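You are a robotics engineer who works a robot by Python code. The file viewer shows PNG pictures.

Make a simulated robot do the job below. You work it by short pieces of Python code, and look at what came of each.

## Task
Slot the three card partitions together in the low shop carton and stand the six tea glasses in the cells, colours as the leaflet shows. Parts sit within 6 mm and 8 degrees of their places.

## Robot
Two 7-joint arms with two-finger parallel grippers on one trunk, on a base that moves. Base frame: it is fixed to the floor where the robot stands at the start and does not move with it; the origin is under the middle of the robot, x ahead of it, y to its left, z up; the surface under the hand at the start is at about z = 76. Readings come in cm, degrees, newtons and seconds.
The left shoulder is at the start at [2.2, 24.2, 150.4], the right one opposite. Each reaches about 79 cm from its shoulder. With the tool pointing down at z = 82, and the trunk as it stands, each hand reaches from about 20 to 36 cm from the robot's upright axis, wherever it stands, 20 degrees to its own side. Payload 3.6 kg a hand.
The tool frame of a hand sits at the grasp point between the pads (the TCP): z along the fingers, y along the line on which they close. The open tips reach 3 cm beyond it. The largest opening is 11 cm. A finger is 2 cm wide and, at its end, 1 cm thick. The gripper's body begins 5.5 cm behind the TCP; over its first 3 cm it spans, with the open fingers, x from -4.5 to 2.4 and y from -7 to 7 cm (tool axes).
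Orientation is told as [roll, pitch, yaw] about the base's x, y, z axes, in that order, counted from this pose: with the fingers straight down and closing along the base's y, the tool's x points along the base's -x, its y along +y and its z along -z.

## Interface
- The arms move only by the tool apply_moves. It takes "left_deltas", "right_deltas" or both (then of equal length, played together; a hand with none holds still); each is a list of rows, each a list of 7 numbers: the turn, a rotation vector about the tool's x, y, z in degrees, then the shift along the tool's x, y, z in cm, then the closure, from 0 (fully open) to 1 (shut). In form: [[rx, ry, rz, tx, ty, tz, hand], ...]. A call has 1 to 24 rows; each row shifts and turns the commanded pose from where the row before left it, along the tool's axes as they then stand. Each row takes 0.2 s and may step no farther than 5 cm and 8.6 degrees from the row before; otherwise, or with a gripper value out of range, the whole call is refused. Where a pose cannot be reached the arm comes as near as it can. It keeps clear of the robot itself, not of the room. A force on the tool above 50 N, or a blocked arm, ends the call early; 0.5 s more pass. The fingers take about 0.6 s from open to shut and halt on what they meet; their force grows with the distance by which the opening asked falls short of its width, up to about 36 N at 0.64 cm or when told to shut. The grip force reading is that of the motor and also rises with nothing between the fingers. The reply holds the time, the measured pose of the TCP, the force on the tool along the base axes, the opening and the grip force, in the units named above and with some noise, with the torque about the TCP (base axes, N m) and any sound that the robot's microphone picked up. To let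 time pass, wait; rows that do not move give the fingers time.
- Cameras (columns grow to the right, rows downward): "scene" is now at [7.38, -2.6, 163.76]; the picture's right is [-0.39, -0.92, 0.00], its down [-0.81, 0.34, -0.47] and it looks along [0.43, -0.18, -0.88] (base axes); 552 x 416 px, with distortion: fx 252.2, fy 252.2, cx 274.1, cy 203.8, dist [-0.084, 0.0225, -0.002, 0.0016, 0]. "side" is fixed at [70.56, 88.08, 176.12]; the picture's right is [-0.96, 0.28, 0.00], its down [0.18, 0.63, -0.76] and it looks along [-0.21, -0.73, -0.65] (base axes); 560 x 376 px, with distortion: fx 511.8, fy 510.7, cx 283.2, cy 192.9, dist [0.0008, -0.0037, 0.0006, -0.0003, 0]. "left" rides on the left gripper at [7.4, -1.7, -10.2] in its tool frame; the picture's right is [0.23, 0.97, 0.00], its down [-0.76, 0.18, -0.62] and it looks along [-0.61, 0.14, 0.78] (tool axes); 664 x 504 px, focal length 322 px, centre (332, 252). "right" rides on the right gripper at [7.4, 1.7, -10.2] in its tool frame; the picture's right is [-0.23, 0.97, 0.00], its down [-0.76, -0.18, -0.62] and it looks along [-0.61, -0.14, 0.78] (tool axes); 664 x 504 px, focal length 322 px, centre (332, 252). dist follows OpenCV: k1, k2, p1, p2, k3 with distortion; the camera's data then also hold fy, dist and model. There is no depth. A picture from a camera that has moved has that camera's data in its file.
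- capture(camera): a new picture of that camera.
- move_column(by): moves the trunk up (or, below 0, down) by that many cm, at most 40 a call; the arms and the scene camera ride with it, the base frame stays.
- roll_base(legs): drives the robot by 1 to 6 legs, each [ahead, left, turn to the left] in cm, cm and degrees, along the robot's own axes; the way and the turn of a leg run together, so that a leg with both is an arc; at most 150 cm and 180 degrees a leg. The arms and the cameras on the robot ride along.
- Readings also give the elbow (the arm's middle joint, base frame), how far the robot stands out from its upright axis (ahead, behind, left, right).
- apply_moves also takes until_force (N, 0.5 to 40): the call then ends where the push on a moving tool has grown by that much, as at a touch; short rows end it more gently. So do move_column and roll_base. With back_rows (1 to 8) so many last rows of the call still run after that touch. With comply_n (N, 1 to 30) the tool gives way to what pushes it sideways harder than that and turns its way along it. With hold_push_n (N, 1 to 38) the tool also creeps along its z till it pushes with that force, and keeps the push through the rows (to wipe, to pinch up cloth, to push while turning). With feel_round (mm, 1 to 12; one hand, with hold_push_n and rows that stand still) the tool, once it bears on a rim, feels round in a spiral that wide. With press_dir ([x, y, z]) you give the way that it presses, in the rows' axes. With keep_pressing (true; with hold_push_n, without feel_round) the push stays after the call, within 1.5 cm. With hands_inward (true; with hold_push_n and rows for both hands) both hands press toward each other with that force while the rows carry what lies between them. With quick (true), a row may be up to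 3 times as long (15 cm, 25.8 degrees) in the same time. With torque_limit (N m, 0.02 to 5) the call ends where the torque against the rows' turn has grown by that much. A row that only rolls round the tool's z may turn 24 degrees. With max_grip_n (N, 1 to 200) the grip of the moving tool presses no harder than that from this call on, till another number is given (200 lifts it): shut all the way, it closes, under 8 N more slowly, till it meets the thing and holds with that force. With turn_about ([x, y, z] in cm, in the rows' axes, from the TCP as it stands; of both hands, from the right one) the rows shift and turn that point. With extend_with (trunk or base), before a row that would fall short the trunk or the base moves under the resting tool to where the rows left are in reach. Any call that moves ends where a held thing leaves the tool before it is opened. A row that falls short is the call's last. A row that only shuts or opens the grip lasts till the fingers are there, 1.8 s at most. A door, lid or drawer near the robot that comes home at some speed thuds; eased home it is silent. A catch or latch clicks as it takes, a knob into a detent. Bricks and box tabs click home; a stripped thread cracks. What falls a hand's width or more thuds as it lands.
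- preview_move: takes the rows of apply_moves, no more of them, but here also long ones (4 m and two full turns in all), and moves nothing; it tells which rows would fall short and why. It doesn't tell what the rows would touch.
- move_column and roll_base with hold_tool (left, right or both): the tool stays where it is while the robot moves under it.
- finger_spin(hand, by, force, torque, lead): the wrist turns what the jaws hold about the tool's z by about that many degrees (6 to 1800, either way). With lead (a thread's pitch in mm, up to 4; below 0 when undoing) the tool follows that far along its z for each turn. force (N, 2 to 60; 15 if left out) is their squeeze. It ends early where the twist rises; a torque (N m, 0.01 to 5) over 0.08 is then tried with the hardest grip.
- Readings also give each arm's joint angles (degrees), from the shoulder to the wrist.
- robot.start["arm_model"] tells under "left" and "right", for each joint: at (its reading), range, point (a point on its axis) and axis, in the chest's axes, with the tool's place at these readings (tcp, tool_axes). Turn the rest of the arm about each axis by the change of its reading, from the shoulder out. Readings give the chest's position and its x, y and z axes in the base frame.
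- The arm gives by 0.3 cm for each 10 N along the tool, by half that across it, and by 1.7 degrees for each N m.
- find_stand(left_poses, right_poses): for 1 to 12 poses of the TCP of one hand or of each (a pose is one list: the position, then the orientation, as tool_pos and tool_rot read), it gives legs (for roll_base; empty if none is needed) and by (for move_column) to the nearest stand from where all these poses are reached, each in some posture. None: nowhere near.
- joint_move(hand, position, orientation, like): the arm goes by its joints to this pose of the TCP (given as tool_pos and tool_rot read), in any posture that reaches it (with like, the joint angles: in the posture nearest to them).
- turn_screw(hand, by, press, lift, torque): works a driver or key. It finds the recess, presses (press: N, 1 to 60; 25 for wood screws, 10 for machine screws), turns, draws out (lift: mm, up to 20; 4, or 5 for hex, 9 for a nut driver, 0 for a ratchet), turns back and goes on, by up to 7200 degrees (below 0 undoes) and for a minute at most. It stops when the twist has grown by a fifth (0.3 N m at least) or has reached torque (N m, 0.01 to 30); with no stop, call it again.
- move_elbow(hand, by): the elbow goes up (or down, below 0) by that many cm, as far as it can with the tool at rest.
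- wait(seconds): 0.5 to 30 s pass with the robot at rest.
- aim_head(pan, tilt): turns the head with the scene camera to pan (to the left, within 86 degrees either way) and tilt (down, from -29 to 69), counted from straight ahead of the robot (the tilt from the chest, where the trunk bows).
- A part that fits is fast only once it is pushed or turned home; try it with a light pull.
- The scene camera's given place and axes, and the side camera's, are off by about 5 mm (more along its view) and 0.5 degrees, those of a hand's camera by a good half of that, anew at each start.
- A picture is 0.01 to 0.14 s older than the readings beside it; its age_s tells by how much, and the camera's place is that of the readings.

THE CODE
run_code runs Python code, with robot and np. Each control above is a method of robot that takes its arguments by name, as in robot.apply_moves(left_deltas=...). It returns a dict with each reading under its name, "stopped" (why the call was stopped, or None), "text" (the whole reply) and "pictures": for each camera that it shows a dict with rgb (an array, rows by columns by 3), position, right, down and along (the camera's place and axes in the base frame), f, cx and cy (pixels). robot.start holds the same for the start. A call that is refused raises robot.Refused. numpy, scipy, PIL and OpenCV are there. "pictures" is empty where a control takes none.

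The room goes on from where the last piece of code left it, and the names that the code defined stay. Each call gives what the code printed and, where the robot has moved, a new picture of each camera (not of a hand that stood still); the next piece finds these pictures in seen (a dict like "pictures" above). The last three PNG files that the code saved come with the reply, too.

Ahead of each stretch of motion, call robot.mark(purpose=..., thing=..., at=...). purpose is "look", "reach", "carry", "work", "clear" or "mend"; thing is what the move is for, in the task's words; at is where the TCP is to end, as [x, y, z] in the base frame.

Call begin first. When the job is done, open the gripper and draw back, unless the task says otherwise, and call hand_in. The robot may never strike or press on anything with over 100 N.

Request:
begin()

```text
The code runs in /workdir/runs/start0.
time: 0.0
left_tool_pos: [34.91, -0.29, 111.54]
left_tool_rot: [0.0, -0.1, 0.0]
left_force: [-0.7, -0.5, 0.2]
left_moment: [0.02, 0.01, 0.03]
left_width: 11.0
left_gripper_force: 0.1
left_joint angles: [20.2, -6.5, -41.3, 93.7, 69.3, -148.1, 104.8]
left_elbow: [14.79, 18.7, 122.36]
right_tool_pos: [36.75, -39.76, 104.34]
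right_tool_rot: [0.0, 0.0, 0.0]
right_force: [-0.3, 0.7, -0.2]
right_moment: [0.01, -0.02, -0.04]
right_width: 11.0
right_gripper_force: 0.1
right_joint angles: [10.0, 7.0, 21.4, 90.1, 137.7, 127.2, 113.1]
right_elbow: [9.74, -29.24, 120.27]
trunk travel left (down, up): [-61.7, 14.6]
robot x, y, heading: [-0.23, 0.06, 0.0]
stands out: [42.5, 27.0, 30.1, 46.8]
chest position: [0.14, -0.01, 150.41]
chest axes: [[1.0, 0.0, -0.0056], [0.0, 1.0, 0.0001], [0.0056, -0.0001, 1.0]]
head pan, tilt: [-23.0, 62.0]
at 0 s; pictures: scene, right, left, side
```

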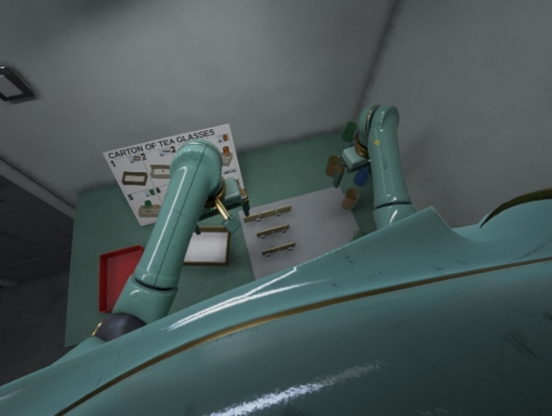

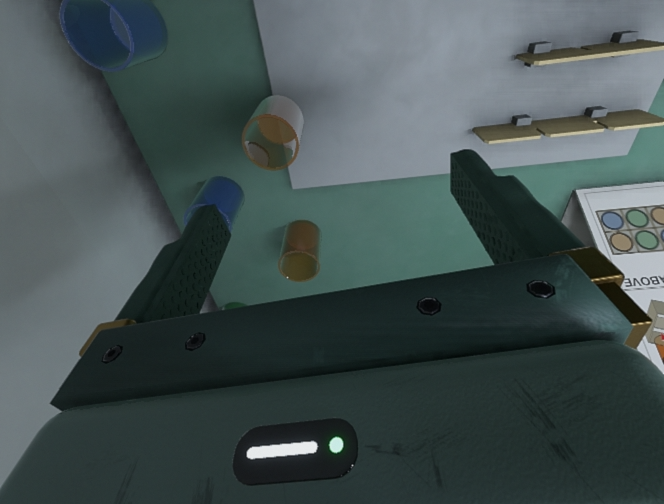

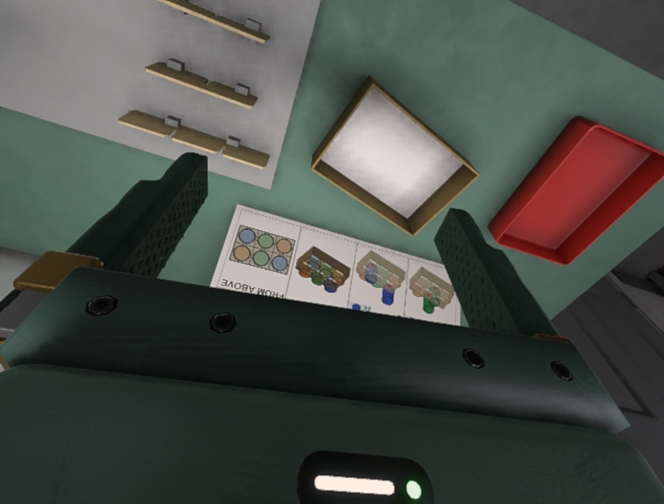

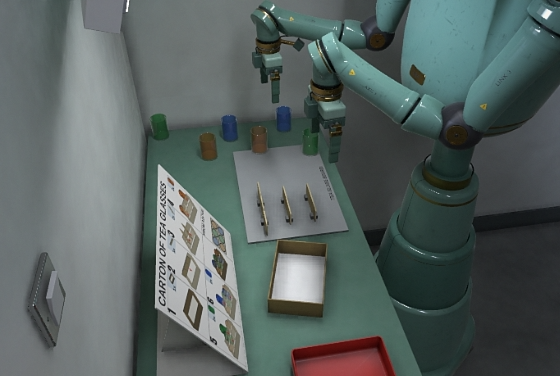

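```python
import cv2, os, pickle
from PIL import Image
print(robot.start.keys())
P=robot.start['pictures']
for k,v in P.items():
    print(k,{a:(b if a!='rgb' else b.shape) for a,b in v.items()})
def save(img,name,scale=1,box=None):
    if box is not None:
        img=img[box[1]:box[3],box[0]:box[2]]
    im=cv2.resize(np.ascontiguousarray(img),None,fx=scale,fy=scale,interpolation=cv2.INTER_CUBIC)
    Image.fromarray(im).save(name)
save(P['side']['rgb'],'a.png',4,(130,90,410,376))
save(P['left']['rgb'][::-1,::-1],'b.png',2)
save(P['scene']['rgb'],'c.png',4,(70,100,400,330))
print(robot.start['arm_model'])
print(os.getcwd())
```

```text
dict_keys(['stopped', 'text', 'time', 'left_tool_pos', 'left_tool_rot', 'left_force', 'left_moment', 'left_width', 'left_gripper_force', 'left_joint angles', 'left_elbow', 'right_tool_pos', 'right_tool_rot', 'right_force', 'right_moment', 'right_width', 'right_gripper_force', 'right_joint angles', 'right_elbow', 'trunk travel left (down, up)', 'robot x, y, heading', 'stands out', 'chest position', 'chest axes', 'head pan, tilt', 'pictures', 'arm_model'])
scene {'position': array([  7.38,  -2.6 , 163.76]), 'right': array([-0.3903, -0.9207,  0.    ]), 'down': array([-0.813 ,  0.3447, -0.4692]), 'along': array([ 0.432 , -0.1831, -0.8831]), 'f': 252.2, 'cx': 274.1, 'cy': 203.8, 'fy': 252.2, 'dist': array([-0.084 ,  0.0225, -0.002 ,  0.0016,  0.    ]), 'model': 'radial', 'age_s': 0.043, 'rgb': (416, 552, 3)}
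right {'position': array([ 29.42, -38.17, 114.64]), 'right': array([0.2266, 0.974 , 0.0013]), 'down': array([ 0.7614, -0.178 ,  0.6233]), 'along': array([ 0.6074, -0.1403, -0.782 ]), 'f': 321.9, 'cx': 332.0, 'cy': 252.0, 'age_s': 0.039, 'rgb': (504, 664, 3)}
left {'position': array([ 27.42,  -2.02, 121.82]), 'right': array([-2.276e-01,  9.738e-01,  6.000e-04]), 'down': array([0.7617, 0.1777, 0.623 ]), 'along': array([ 0.6066,  0.1422, -0.7822]), 'f': 321.9, 'cx': 332.0, 'cy': 252.0, 'age_s': 0.044, 'rgb': (504, 664, 3)}
side {'position': array([ 70.56,  88.08, 176.12]), 'right': array([-0.9601,  0.2796,  0.    ]), 'down': array([ 0.1825,  0.6265, -0.7577]), 'along': array([-0.2119, -0.7275, -0.6526]), 'f': 511.8, 'cx': 283.2, 'cy': 192.9, 'fy': 510.7, 'dist': array([ 0.0008, -0.0037,  0.0006, -0.0003,  0.    ]), 'model': 'radial', 'age_s': 0.103, 'rgb': (376, 560, 3)}
{'left': {'at': [20.25, -6.47, -41.29, 93.72, 69.32, -148.08, 104.79], 'range': [[-66.0, 170.0], [-23.0, 147.0], [-147.0, 147.0], [2.0, 144.0], [-164.0, 164.0], [-164.0, 164.0], [-172.0, 172.0]], 'point': [[1.96, 17.39, 0.02], [1.96, 24.19, 0.02], [5.18, 23.14, -8.7], [14.67, 18.76, -28.1], [21.84, 12.35, -27.16], [34.68, -0.32, -19.52], [34.71, -0.32, -25.02]], 'axis': [[0.0, -1.0, 0.0001], [0.9381, 0.0, 0.3464], [-0.3441, 0.1127, 0.9321], [-0.6483, -0.7466, -0.1491], [-0.6554, 0.6469, -0.3898], [-0.84, 0.2208, 0.4957], [-0.0053, 0.0, 1.0]], 'slides': [False, False, False, False, False, False, False], 'tcp': [34.78, -0.32, -38.52], 'tool_axes': [[-1.0, -0.0002, -0.0053], [-0.0002, 1.0, 0.0], [0.0053, 0.0, -1.0]]}, 'right': {'at': [10.03, 6.96, 21.4, 90.11, 137.68, 127.23, 113.05], 'range': [[-66.0, 170.0], [-23.0, 147.0], [-147.0, 147.0], [2.0, 144.0], [-164.0, 164.0], [-164.0, 164.0], [-172.0, 172.0]], 'point':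 [[1.96, -17.35, 0.03], [1.96, -24.15, 0.03], [3.58, -25.28, -9.12], [10.01, -28.99, -29.86], [18.9, -32.68, -30.8], [36.69, -39.77, -26.73], [36.72, -39.77, -32.23]], 'axis': [[0.0, -1.0, 0.0001], [-0.9847, 0.0, -0.1745], [0.1732, -0.1213, -0.9774], [-0.3789, -0.9242, 0.0475], [0.9087, -0.3619, 0.2079], [0.7991, 0.3396, -0.496], [0.005, 0.0004, -1.0]], 'slides': [False, False, False, False, False, False, False], 'tcp': [36.79, -39.76, -45.73], 'tool_axes': [[-1.0, -0.0005, -0.005], [-0.0005, 1.0, 0.0003], [0.005, 0.0004, -1.0]]}}
/workdir/runs/start0
at 0 s; pictures: a.png, b.png, c.png
```

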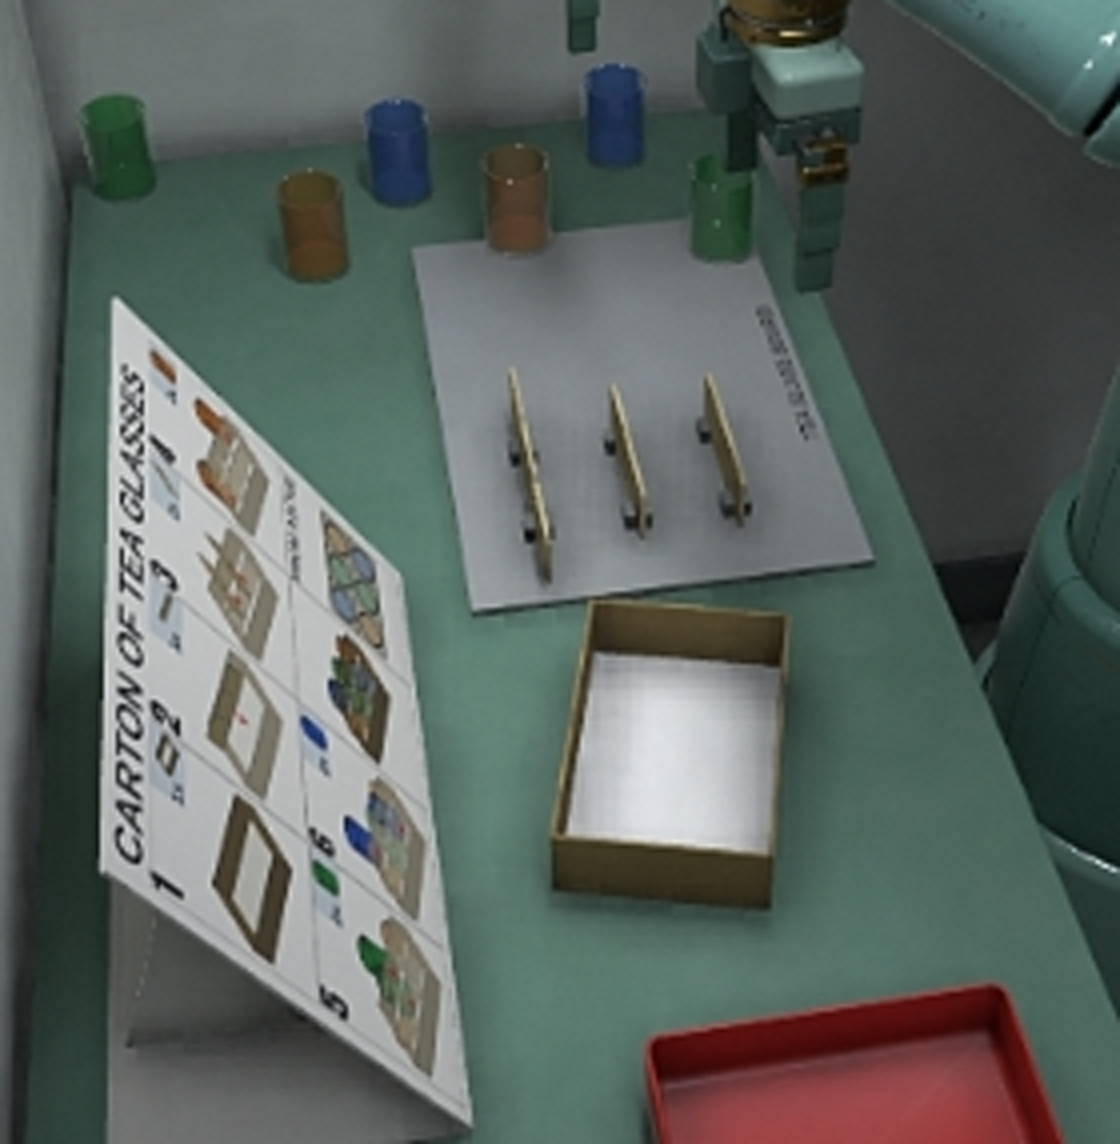

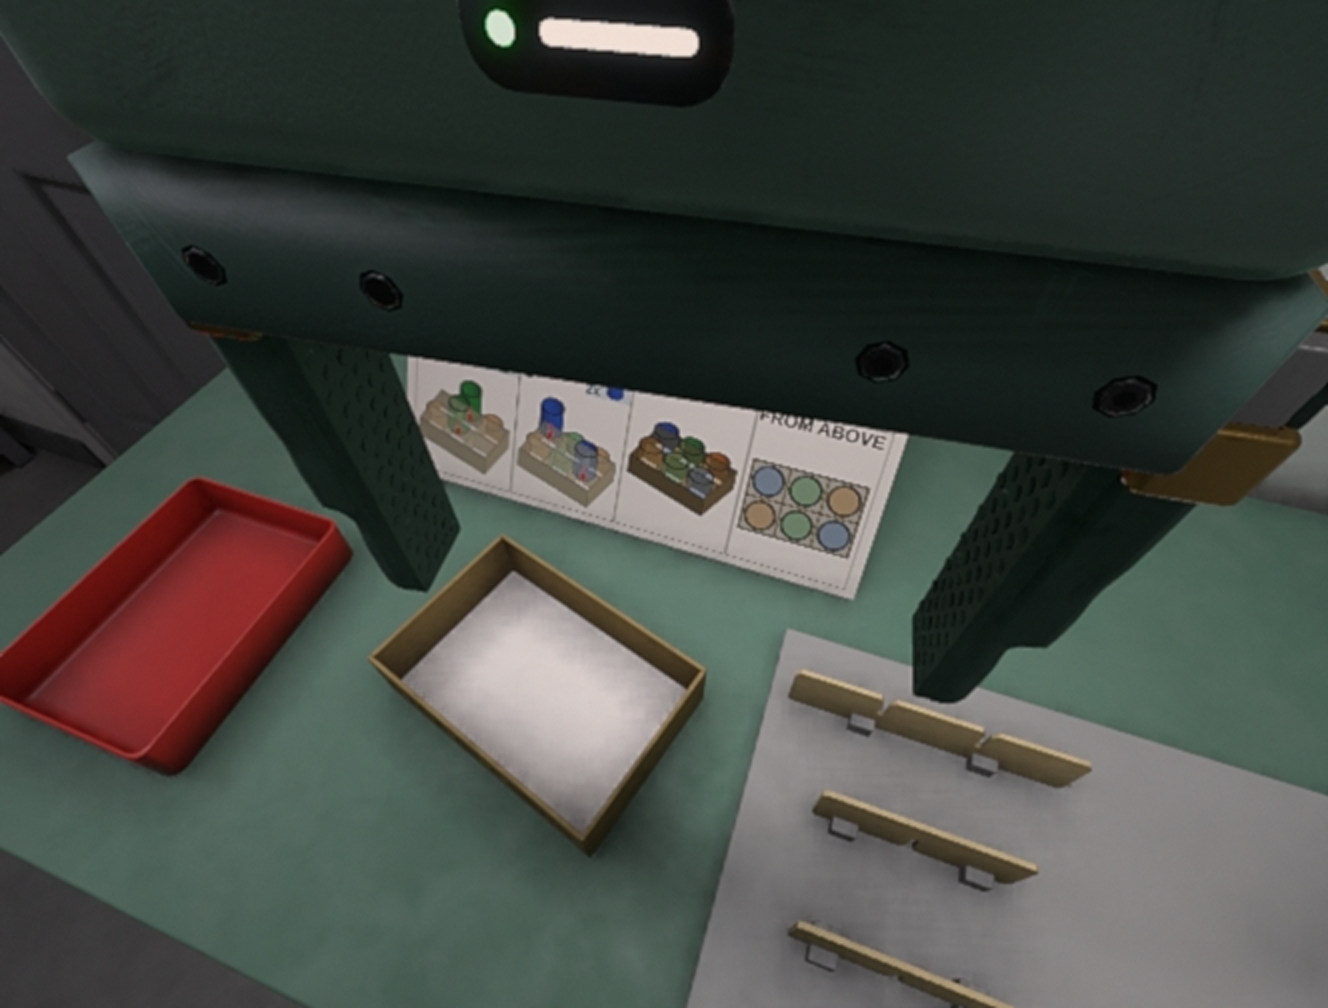

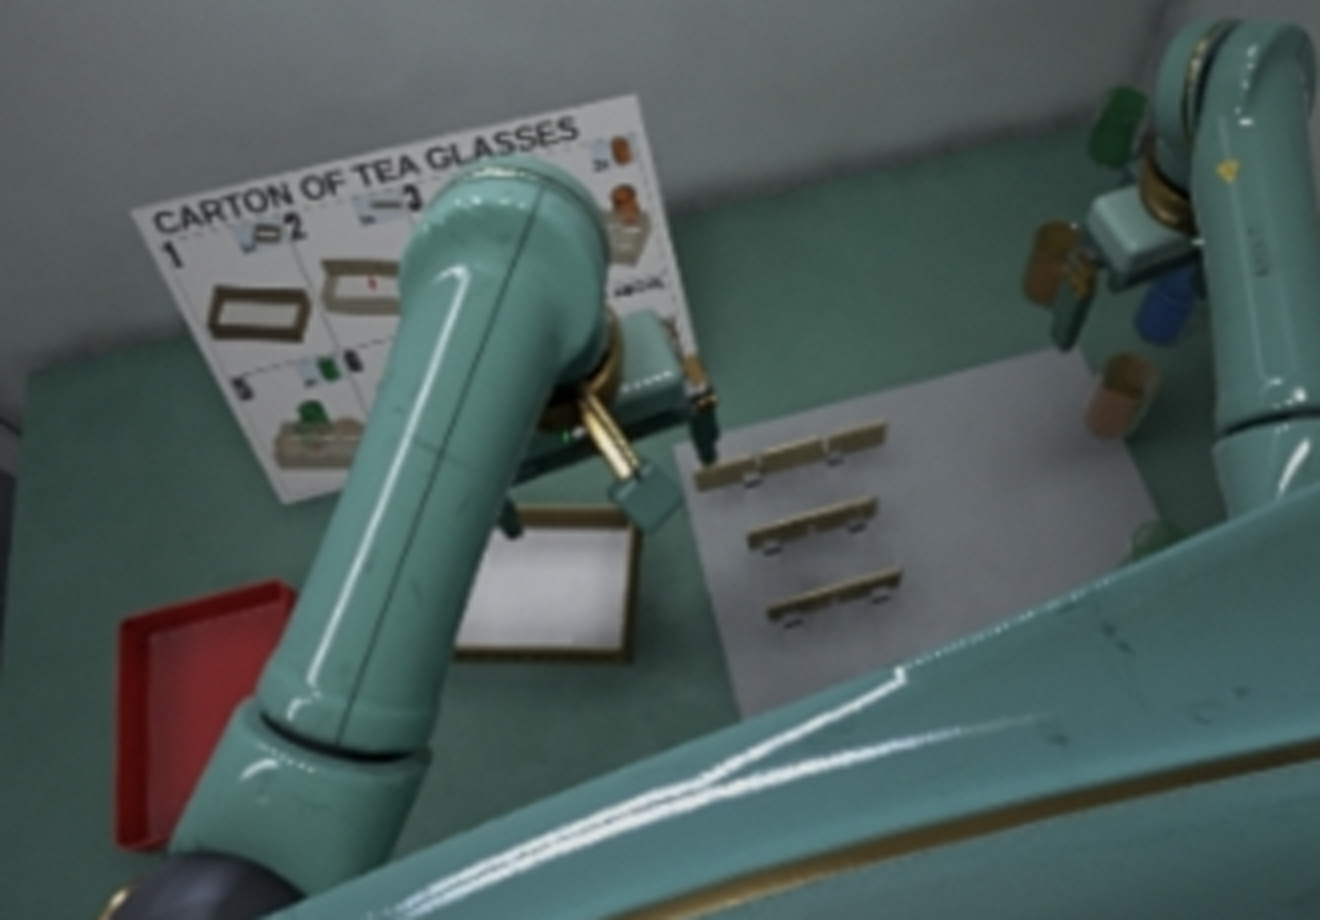

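```python
def ray(c,u,v):
    fx=c['f']; fy=c.get('fy',fx)
    if 'dist' in c and c['dist'] is not None:
        K=np.array([[fx,0,c['cx']],[0,fy,c['cy']],[0,0,1]])
        x,y=cv2.undistortPoints(np.array([[[u,v]]],float),K,np.array(c['dist'],float))[0,0]
    else:
        x=(u-c['cx'])/fx; y=(v-c['cy'])/fy
    d=np.array(c['along'])+x*np.array(c['right'])+y*np.array(c['down'])
    return np.array(c['position'],float), d/np.linalg.norm(d)
def onz(c,u,v,z):
    o,d=ray(c,u,v); return o+d*(z-o[2])/d[2]
def proj(c,p):
    p=np.atleast_2d(np.array(p,float))-np.array(c['position'])
    X=p@np.array(c['right']);Y=p@np.array(c['down']);Z=p@np.array(c['along'])
    x=X/Z;y=Y/Z
    if 'dist' in c and c['dist'] is not None:
        k1,k2,p1,p2,k3=c['dist']; r2=x*x+y*y; s=1+k1*r2+k2*r2*r2+k3*r2**3
        x,y=x*s+2*p1*x*y+p2*(r2+2*x*x), y*s+p1*(r2+2*y*y)+2*p2*x*y
    return np.stack([c['cx']+c['f']*x,c['cy']+c.get('fy',c['f'])*y],-1).squeeze()
def tri(*obs):
    A=np.zeros((3,3));b=np.zeros(3);R=[]
    for c,u,v in obs:
        o,d=ray(c,u,v);M=np.eye(3)-np.outer(d,d);A+=M;b+=M@o;R.append((o,M))
    p=np.linalg.solve(A,b)
    return p.round(2),[round(float(np.linalg.norm(M@(p-o))),2) for o,M in R]
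def cap(name,n=6):
    L=[]
    for i in range(n):
        r=robot.capture(camera=name); L.append(r['pictures'][name])
    c=dict(L[-1]); c['rgb']=np.mean([l['rgb'].astype(float) for l in L],0).round().astype(np.uint8)
    for k in ['position','right','down','along']:
        c[k]=np.mean([l[k] for l in L],0)
    return c
S0={k:cap(k,8) for k in ['scene','side','left','right']}
for k in S0: print(k,S0[k]['position'],S0[k]['along'])
src=np.float32([[130+100/4,90+870/4],[130+115/4,90+297/4],[130+403/4,90+575/4],[130+472/4,90+1125/4]])
dst=np.float32([[0,0],[1400,0],[1400,1000],[0,1000]])
H=cv2.getPerspectiveTransform(src,dst)
Image.fromarray(cv2.warpPerspective(S0['side']['rgb'],H,(1400,1000),flags=cv2.INTER_CUBIC)).save('a.png')
save(S0['left']['rgb'][::-1,::-1],'b.png',5,(190,160,470,310))
save(S0['left']['rgb'],'c.png',6,(100,0,310,200))
```

```text
scene [  7.38  -2.6  163.76] [ 0.432  -0.1831 -0.8831]
side [ 70.56  88.08 176.12] [-0.2119 -0.7275 -0.6526]
left [ 27.42  -2.02 121.82] [ 0.6066  0.1422 -0.7822]
right [ 29.42 -38.17 114.64] [ 0.6074 -0.1403 -0.782 ]
at 0 s; pictures: a.png, b.png, c.png
```

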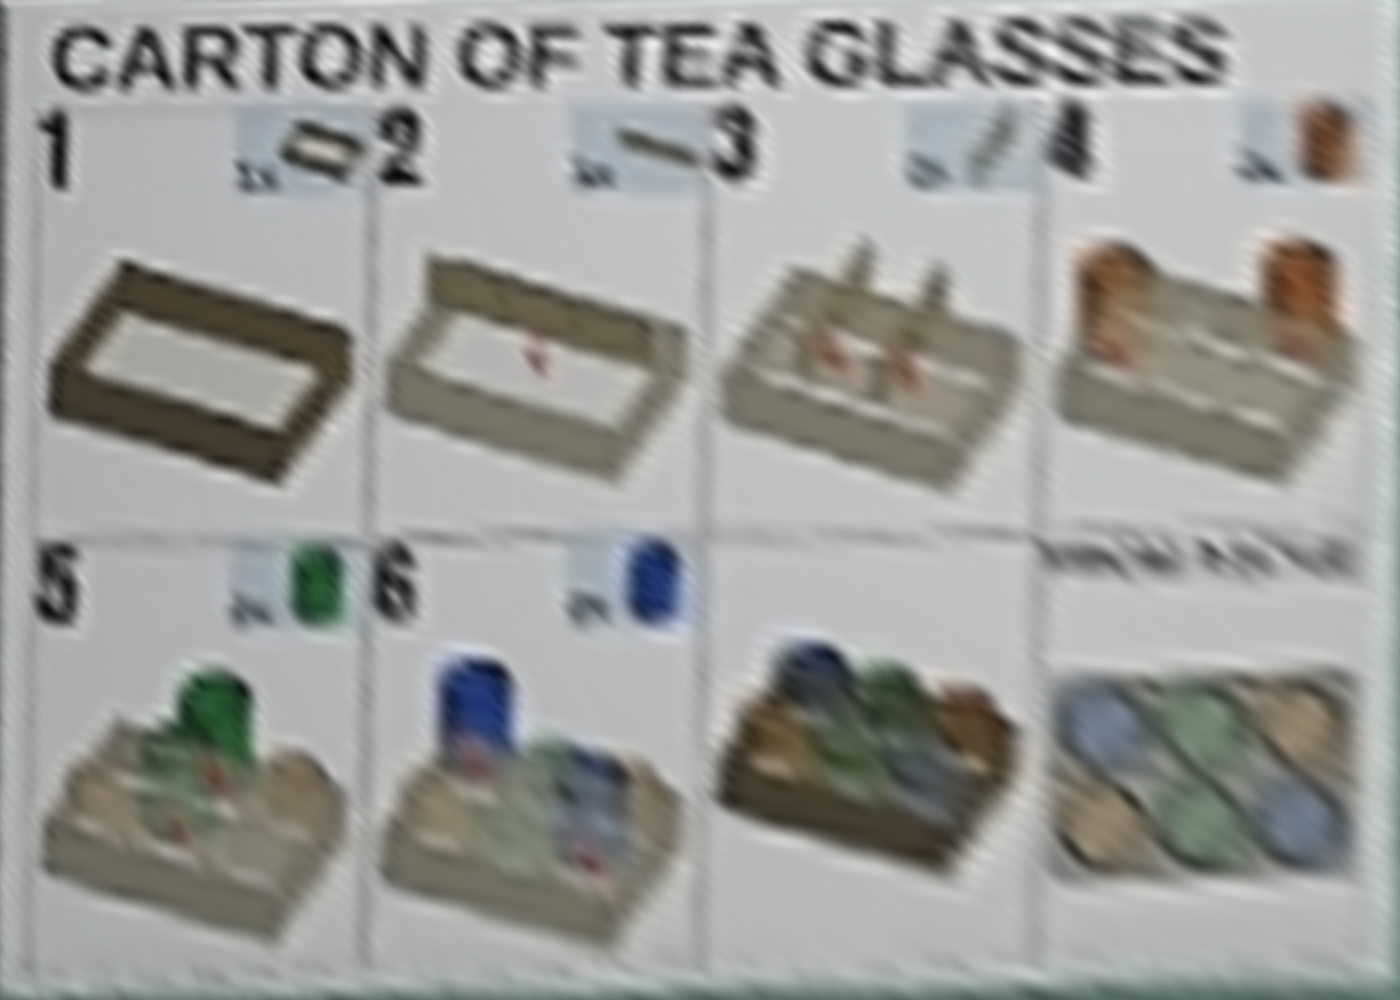

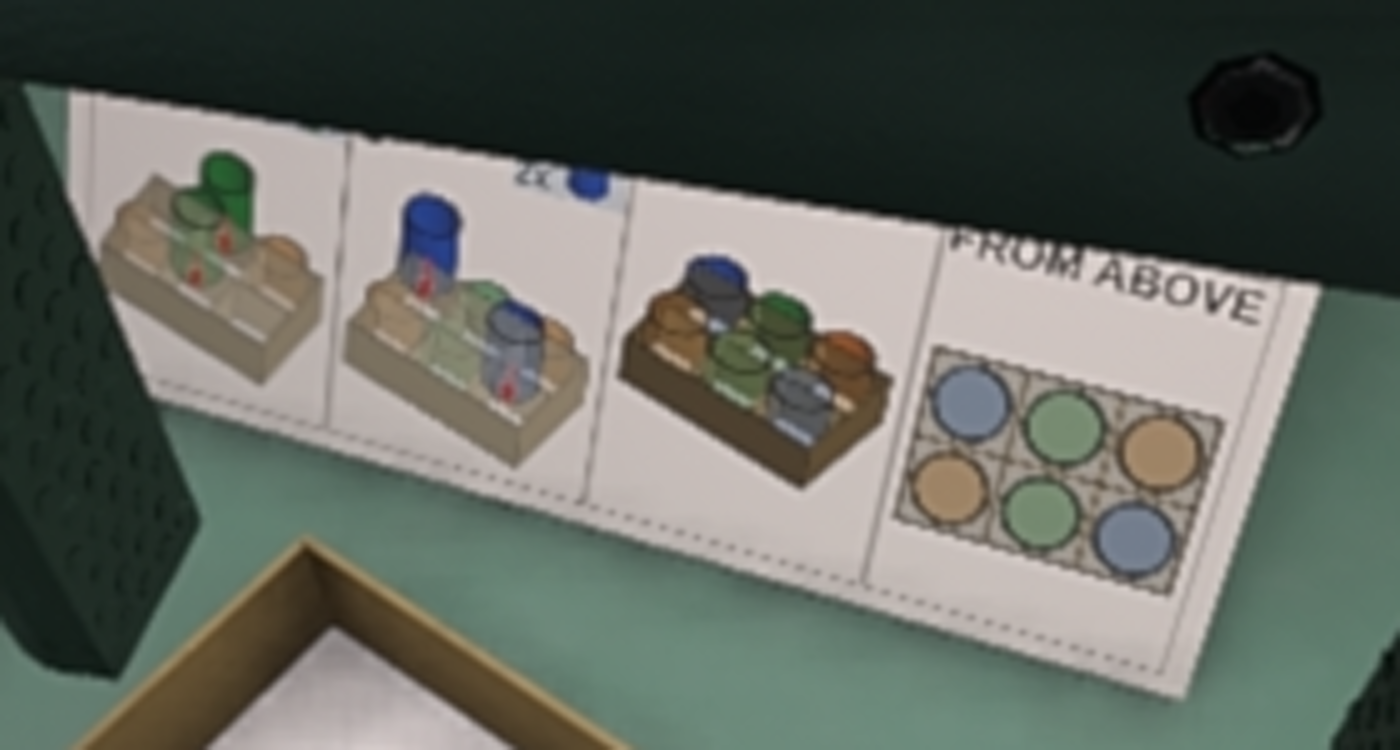

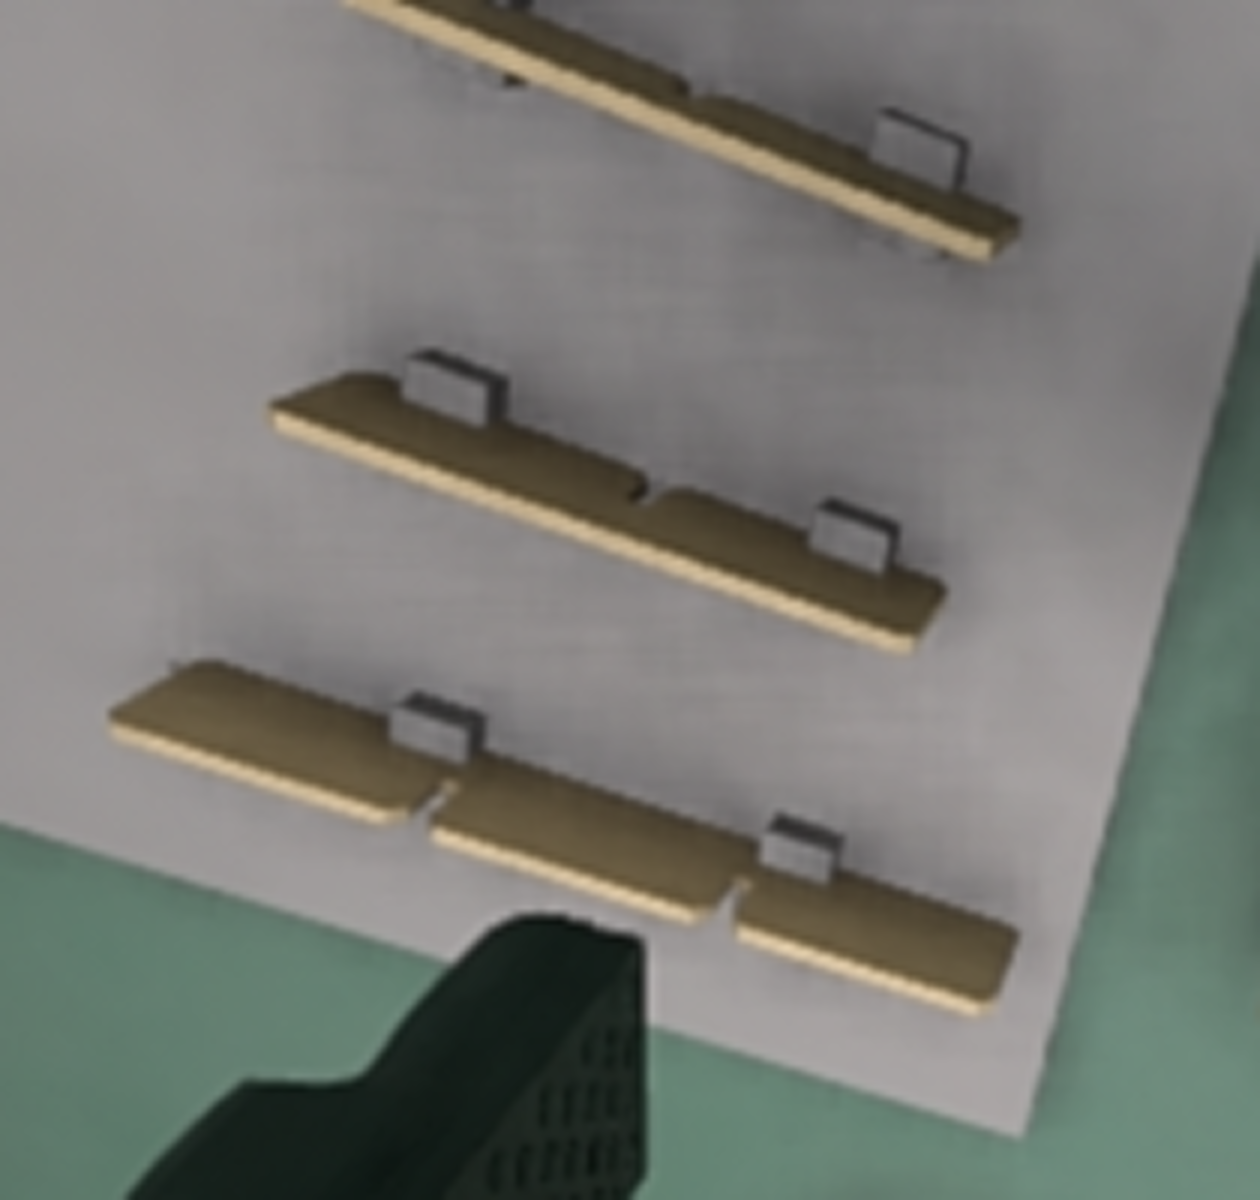

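```python
def zoom(c,name,box,scale,pts=None,lines=None,grid=10,gamma=1.0):
    img=c['rgb'][box[1]:box[3],box[0]:box[2]]
    if gamma!=1.0: img=(255*(img/255.)**gamma).astype(np.uint8)
    im=cv2.resize(np.ascontiguousarray(img),None,fx=scale,fy=scale,interpolation=cv2.INTER_CUBIC)
    T=lambda u,v:(int(round(((u-box[0]+.5)*scale-.5)*16)),int(round(((v-box[1]+.5)*scale-.5)*16)))
    if grid:
        for u in range((box[0]//grid+1)*grid,box[2],grid):
            x=T(u,0)[0]//16; cv2.line(im,(x,0),(x,8),(255,255,0),1)
            if u%(2*grid)==0: cv2.putText(im,str(u),(x-12,22),0,.4,(255,255,0),1)
        for v in range((box[1]//grid+1)*grid,box[3],grid):
            y=T(0,v)[1]//16; cv2.line(im,(0,y),(8,y),(255,255,0),1)
            if v%(2*grid)==0: cv2.putText(im,str(v),(10,y+4),0,.4,(255,255,0),1)
    if pts is not None:
        for p in pts:
            u,v=proj(c,p); cv2.circle(im,T(u,v),3*16,(255,0,0),1,cv2.LINE_AA,4)
    if lines is not None:
        for L in lines:
            q=proj(c,L)
            for a,b in zip(q[:-1],q[1:]): cv2.line(im,T(*a),T(*b),(255,0,0),1,cv2.LINE_AA,4)
    Image.fromarray(im).save(name)
def unz(box,scale,x,y): return ((x+.5)/scale-.5+box[0],(y+.5)/scale-.5+box[1])
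zoom(S0['left'],'a.png',(300,65,490,245),6)
zoom(S0['side'],'b.png',(235,170,355,325),8)
zoom(S0['right'],'c.png',(454,0,664,170),6)
```

```text
at 0 s; pictures: a.png, b.png, c.png
```

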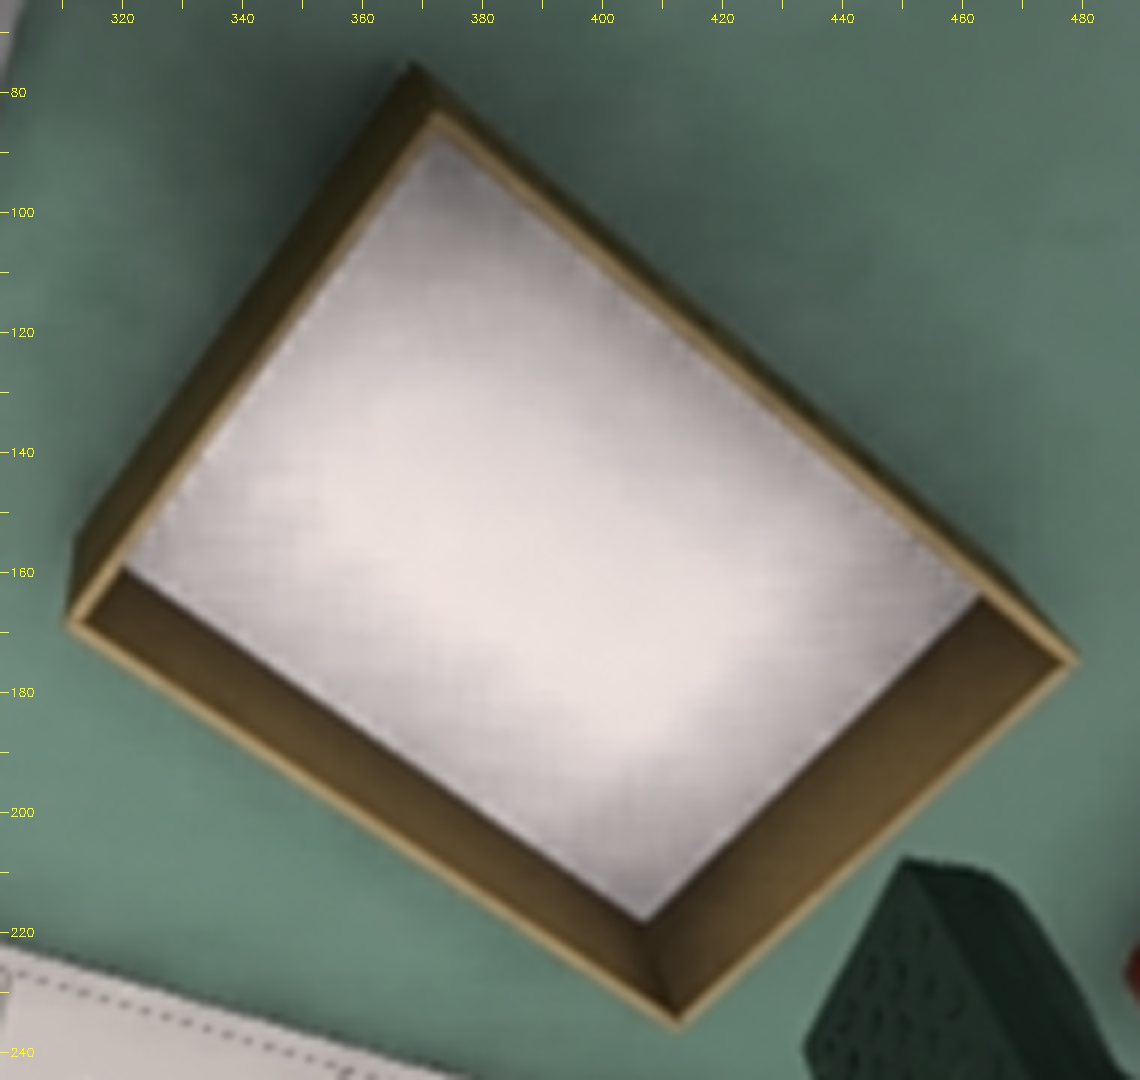

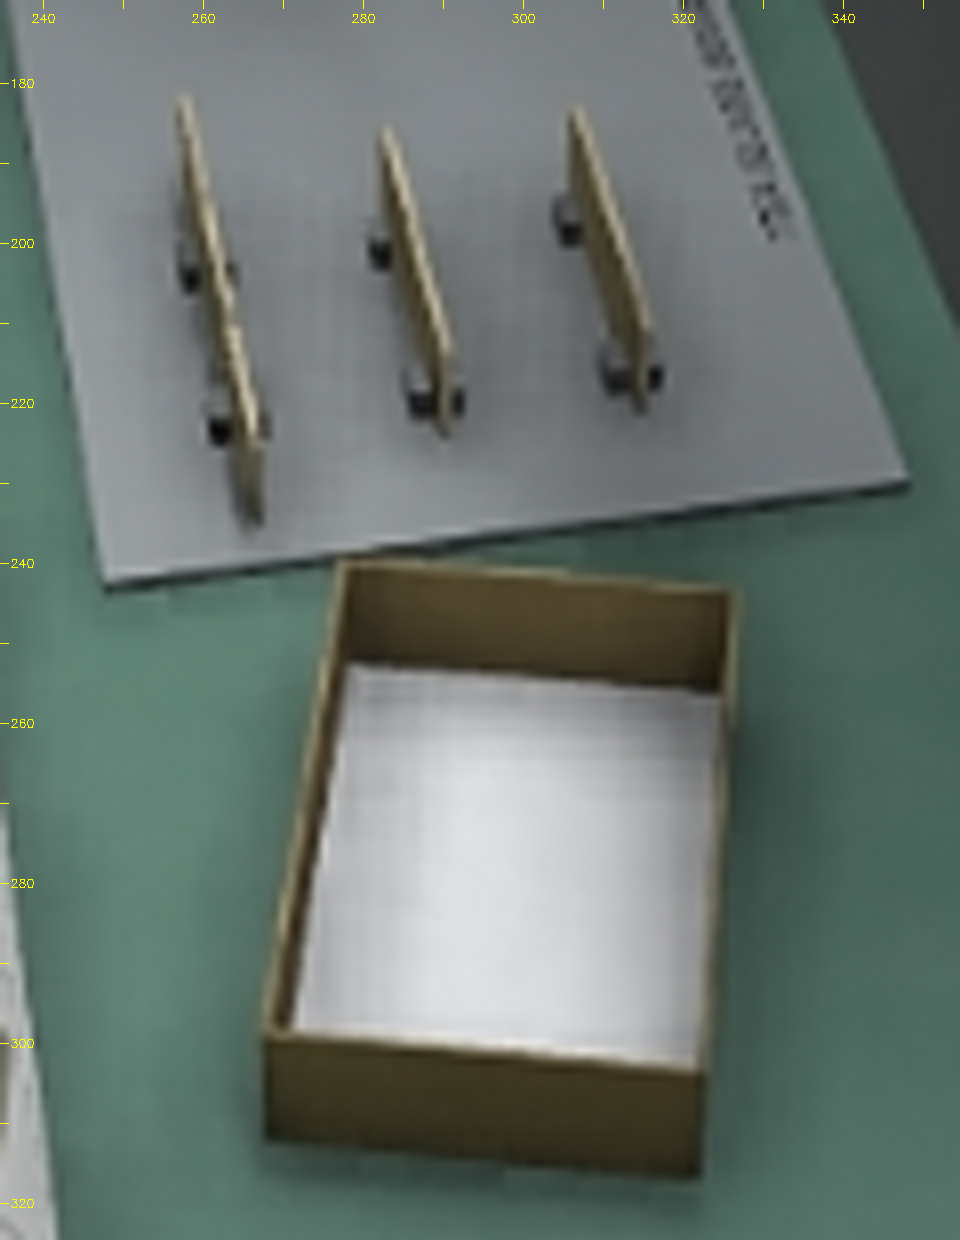

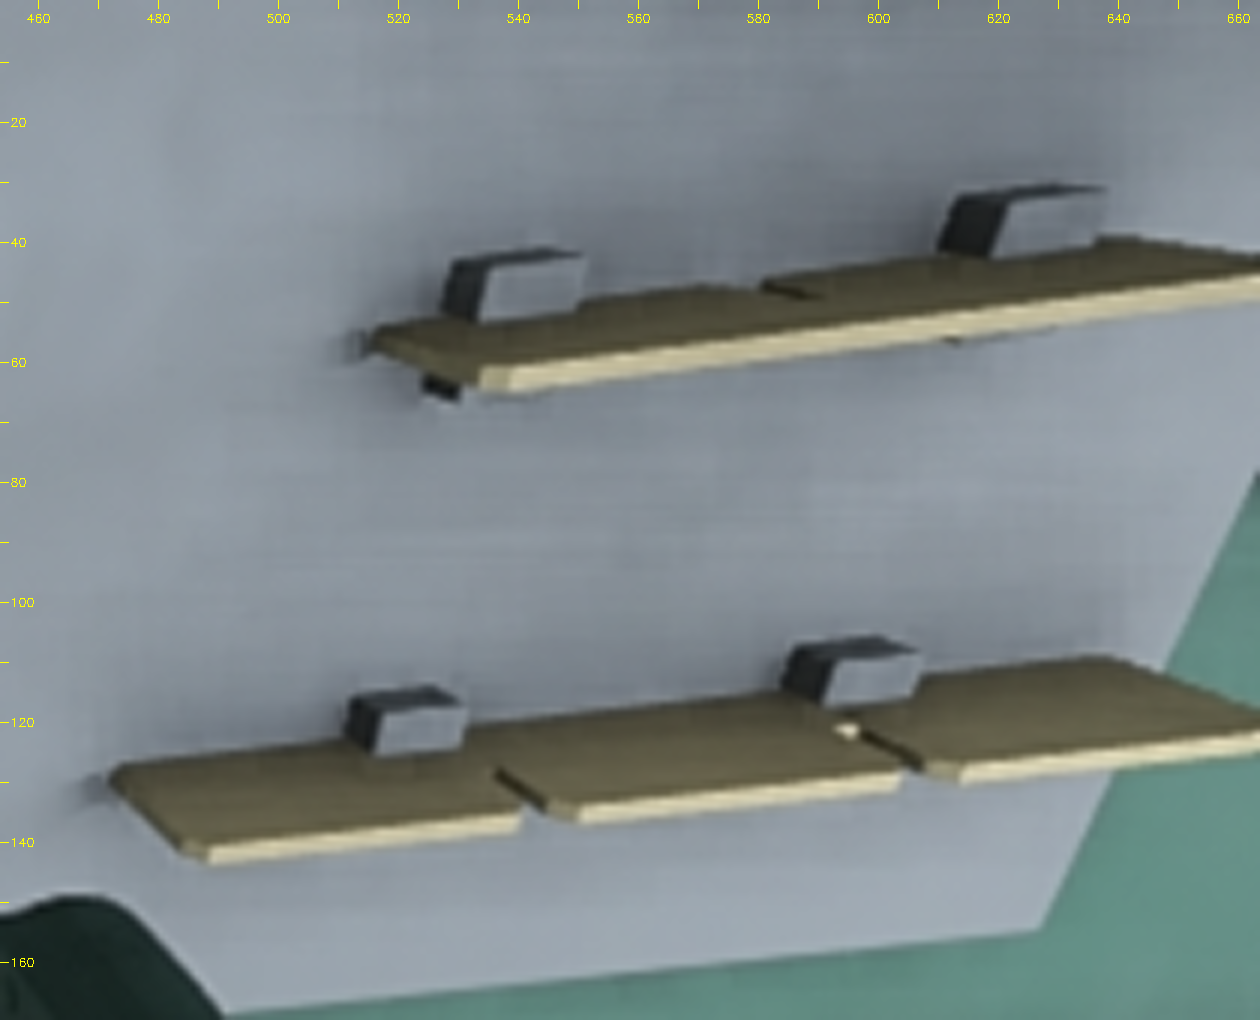

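```python
L,Rr,Sd,Sc=S0['left'],S0['right'],S0['side'],S0['scene']
la=lambda x,y:(L,*unz((300,65),6,x,y))
lp=lambda x,y:(L,*unz((100,0),6,x,y))
sb=lambda x,y:(Sd,*unz((235,170),8,x,y))
rc=lambda x,y:(Rr,*unz((454,0),6,x,y))
print('carton top outer corners')
print(tri(la(437,110),sb(742,590)))
print(tri(la(63,622),sb(338,557)))
print(tri(la(678,1030),sb(262,1037)))
print(tri(la(1082,658),sb(708,1072)))
print('bottom',tri(la(995,570),sb(700,1178)))
print('board corner',tri(lp(1026,1137),sb(104,582),rc(1042,929)), tri(lp(1026,1137),rc(1042,929)))
print('long: -y end top',tri(lp(118,728),rc(208,857)))
print('long slot1 -y side',tri(lp(392,815),rc(515,823)))
print('long slot1 +y side',tri(lp(438,833),rc(580,815)))
print('long slot2 -y side',tri(lp(697,916),rc(895,782)))
print('long slot2 +y side',tri(lp(742,932),rc(960,774)))
print('short -y end top',tri(lp(280,418),rc(512,379)))
for p in [la(437,110),la(63,622),la(678,1030),la(1082,658)]: print(onz(*p,80.5))
for p in [la(413,62),la(75,540),la(995,570)]: print(onz(*p,76))
print(onz(*la(643,922),76.3))
```

```text
carton top outer corners
(array([34.17,  4.2 , 80.9 ]), [0.21, 0.21])
(array([46.12, -0.88, 80.71]), [0.27, 0.27])
(array([53.46, 16.95, 80.81]), [0.19, 0.19])
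(array([41.56, 21.81, 81.  ]), [0.24, 0.24])
bottom (array([41.6 , 21.64, 75.78]), [0.12, 0.12])
board corner (array([52.81, -6.13, 76.18]), [0.17, 0.31, 0.18]) (array([52.77, -5.99, 75.99]), [0.05, 0.05])
long: -y end top (array([ 45.09, -24.75,  80.74]), [0.04, 0.04])
long slot1 -y side (array([ 45.74, -19.49,  80.61]), [0.03, 0.03])
long slot1 +y side (array([ 45.8 , -18.5 ,  80.78]), [0.06, 0.06])
long slot2 -y side (array([ 46.5 , -13.19,  80.61]), [0.04, 0.04])
long slot2 +y side (array([ 46.58, -12.2 ,  80.7 ]), [0.06, 0.06])
short -y end top (array([ 38.42, -20.79,  80.86]), [0.01, 0.01])
[34.04718582  4.35388759 80.5       ]
[45.96908695 -0.72195443 80.5       ]
[53.47496948 17.16612335 80.5       ]
[41.51409875 22.20968272 80.5       ]
[34.0118278   4.27790583 76.        ]
[45.83571443 -0.69032562 76.        ]
[41.42072796 21.57592904 76.        ]
[52.87648575 16.76535704 76.3       ]
at 0 s; pictures: none, as the robot has not moved
```

```python
zoom(S0['side'],'a.png',(140,95,340,175),7)
zoom(S0['right'],'b.png',(40,0,340,330),4,gamma=.75)
zoom(S0['scene'],'c.png',(230,110,390,290),7,gamma=.75)
for uv in [(336,163),(376,253),(420,370),(146,136),(137,370)]: print(onz(Sd,*uv,75.8))
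print(onz(L,664,80,75.8),onz(L,490,0,75.8))
```

```text
[ 17.50710246 -33.20577022  75.8       ]
[21.25909345  6.51154152 75.8       ]
[26.13670986 40.32650972 75.8       ]
[ 74.99099667 -65.94001317  75.8       ]
[84.30346385 23.37242026 75.8       ]
[25.9690192  41.40418076 75.8       ] [23.7441034  15.41709242 75.8       ]
at 0 s; pictures: a.png, b.png, c.png
```

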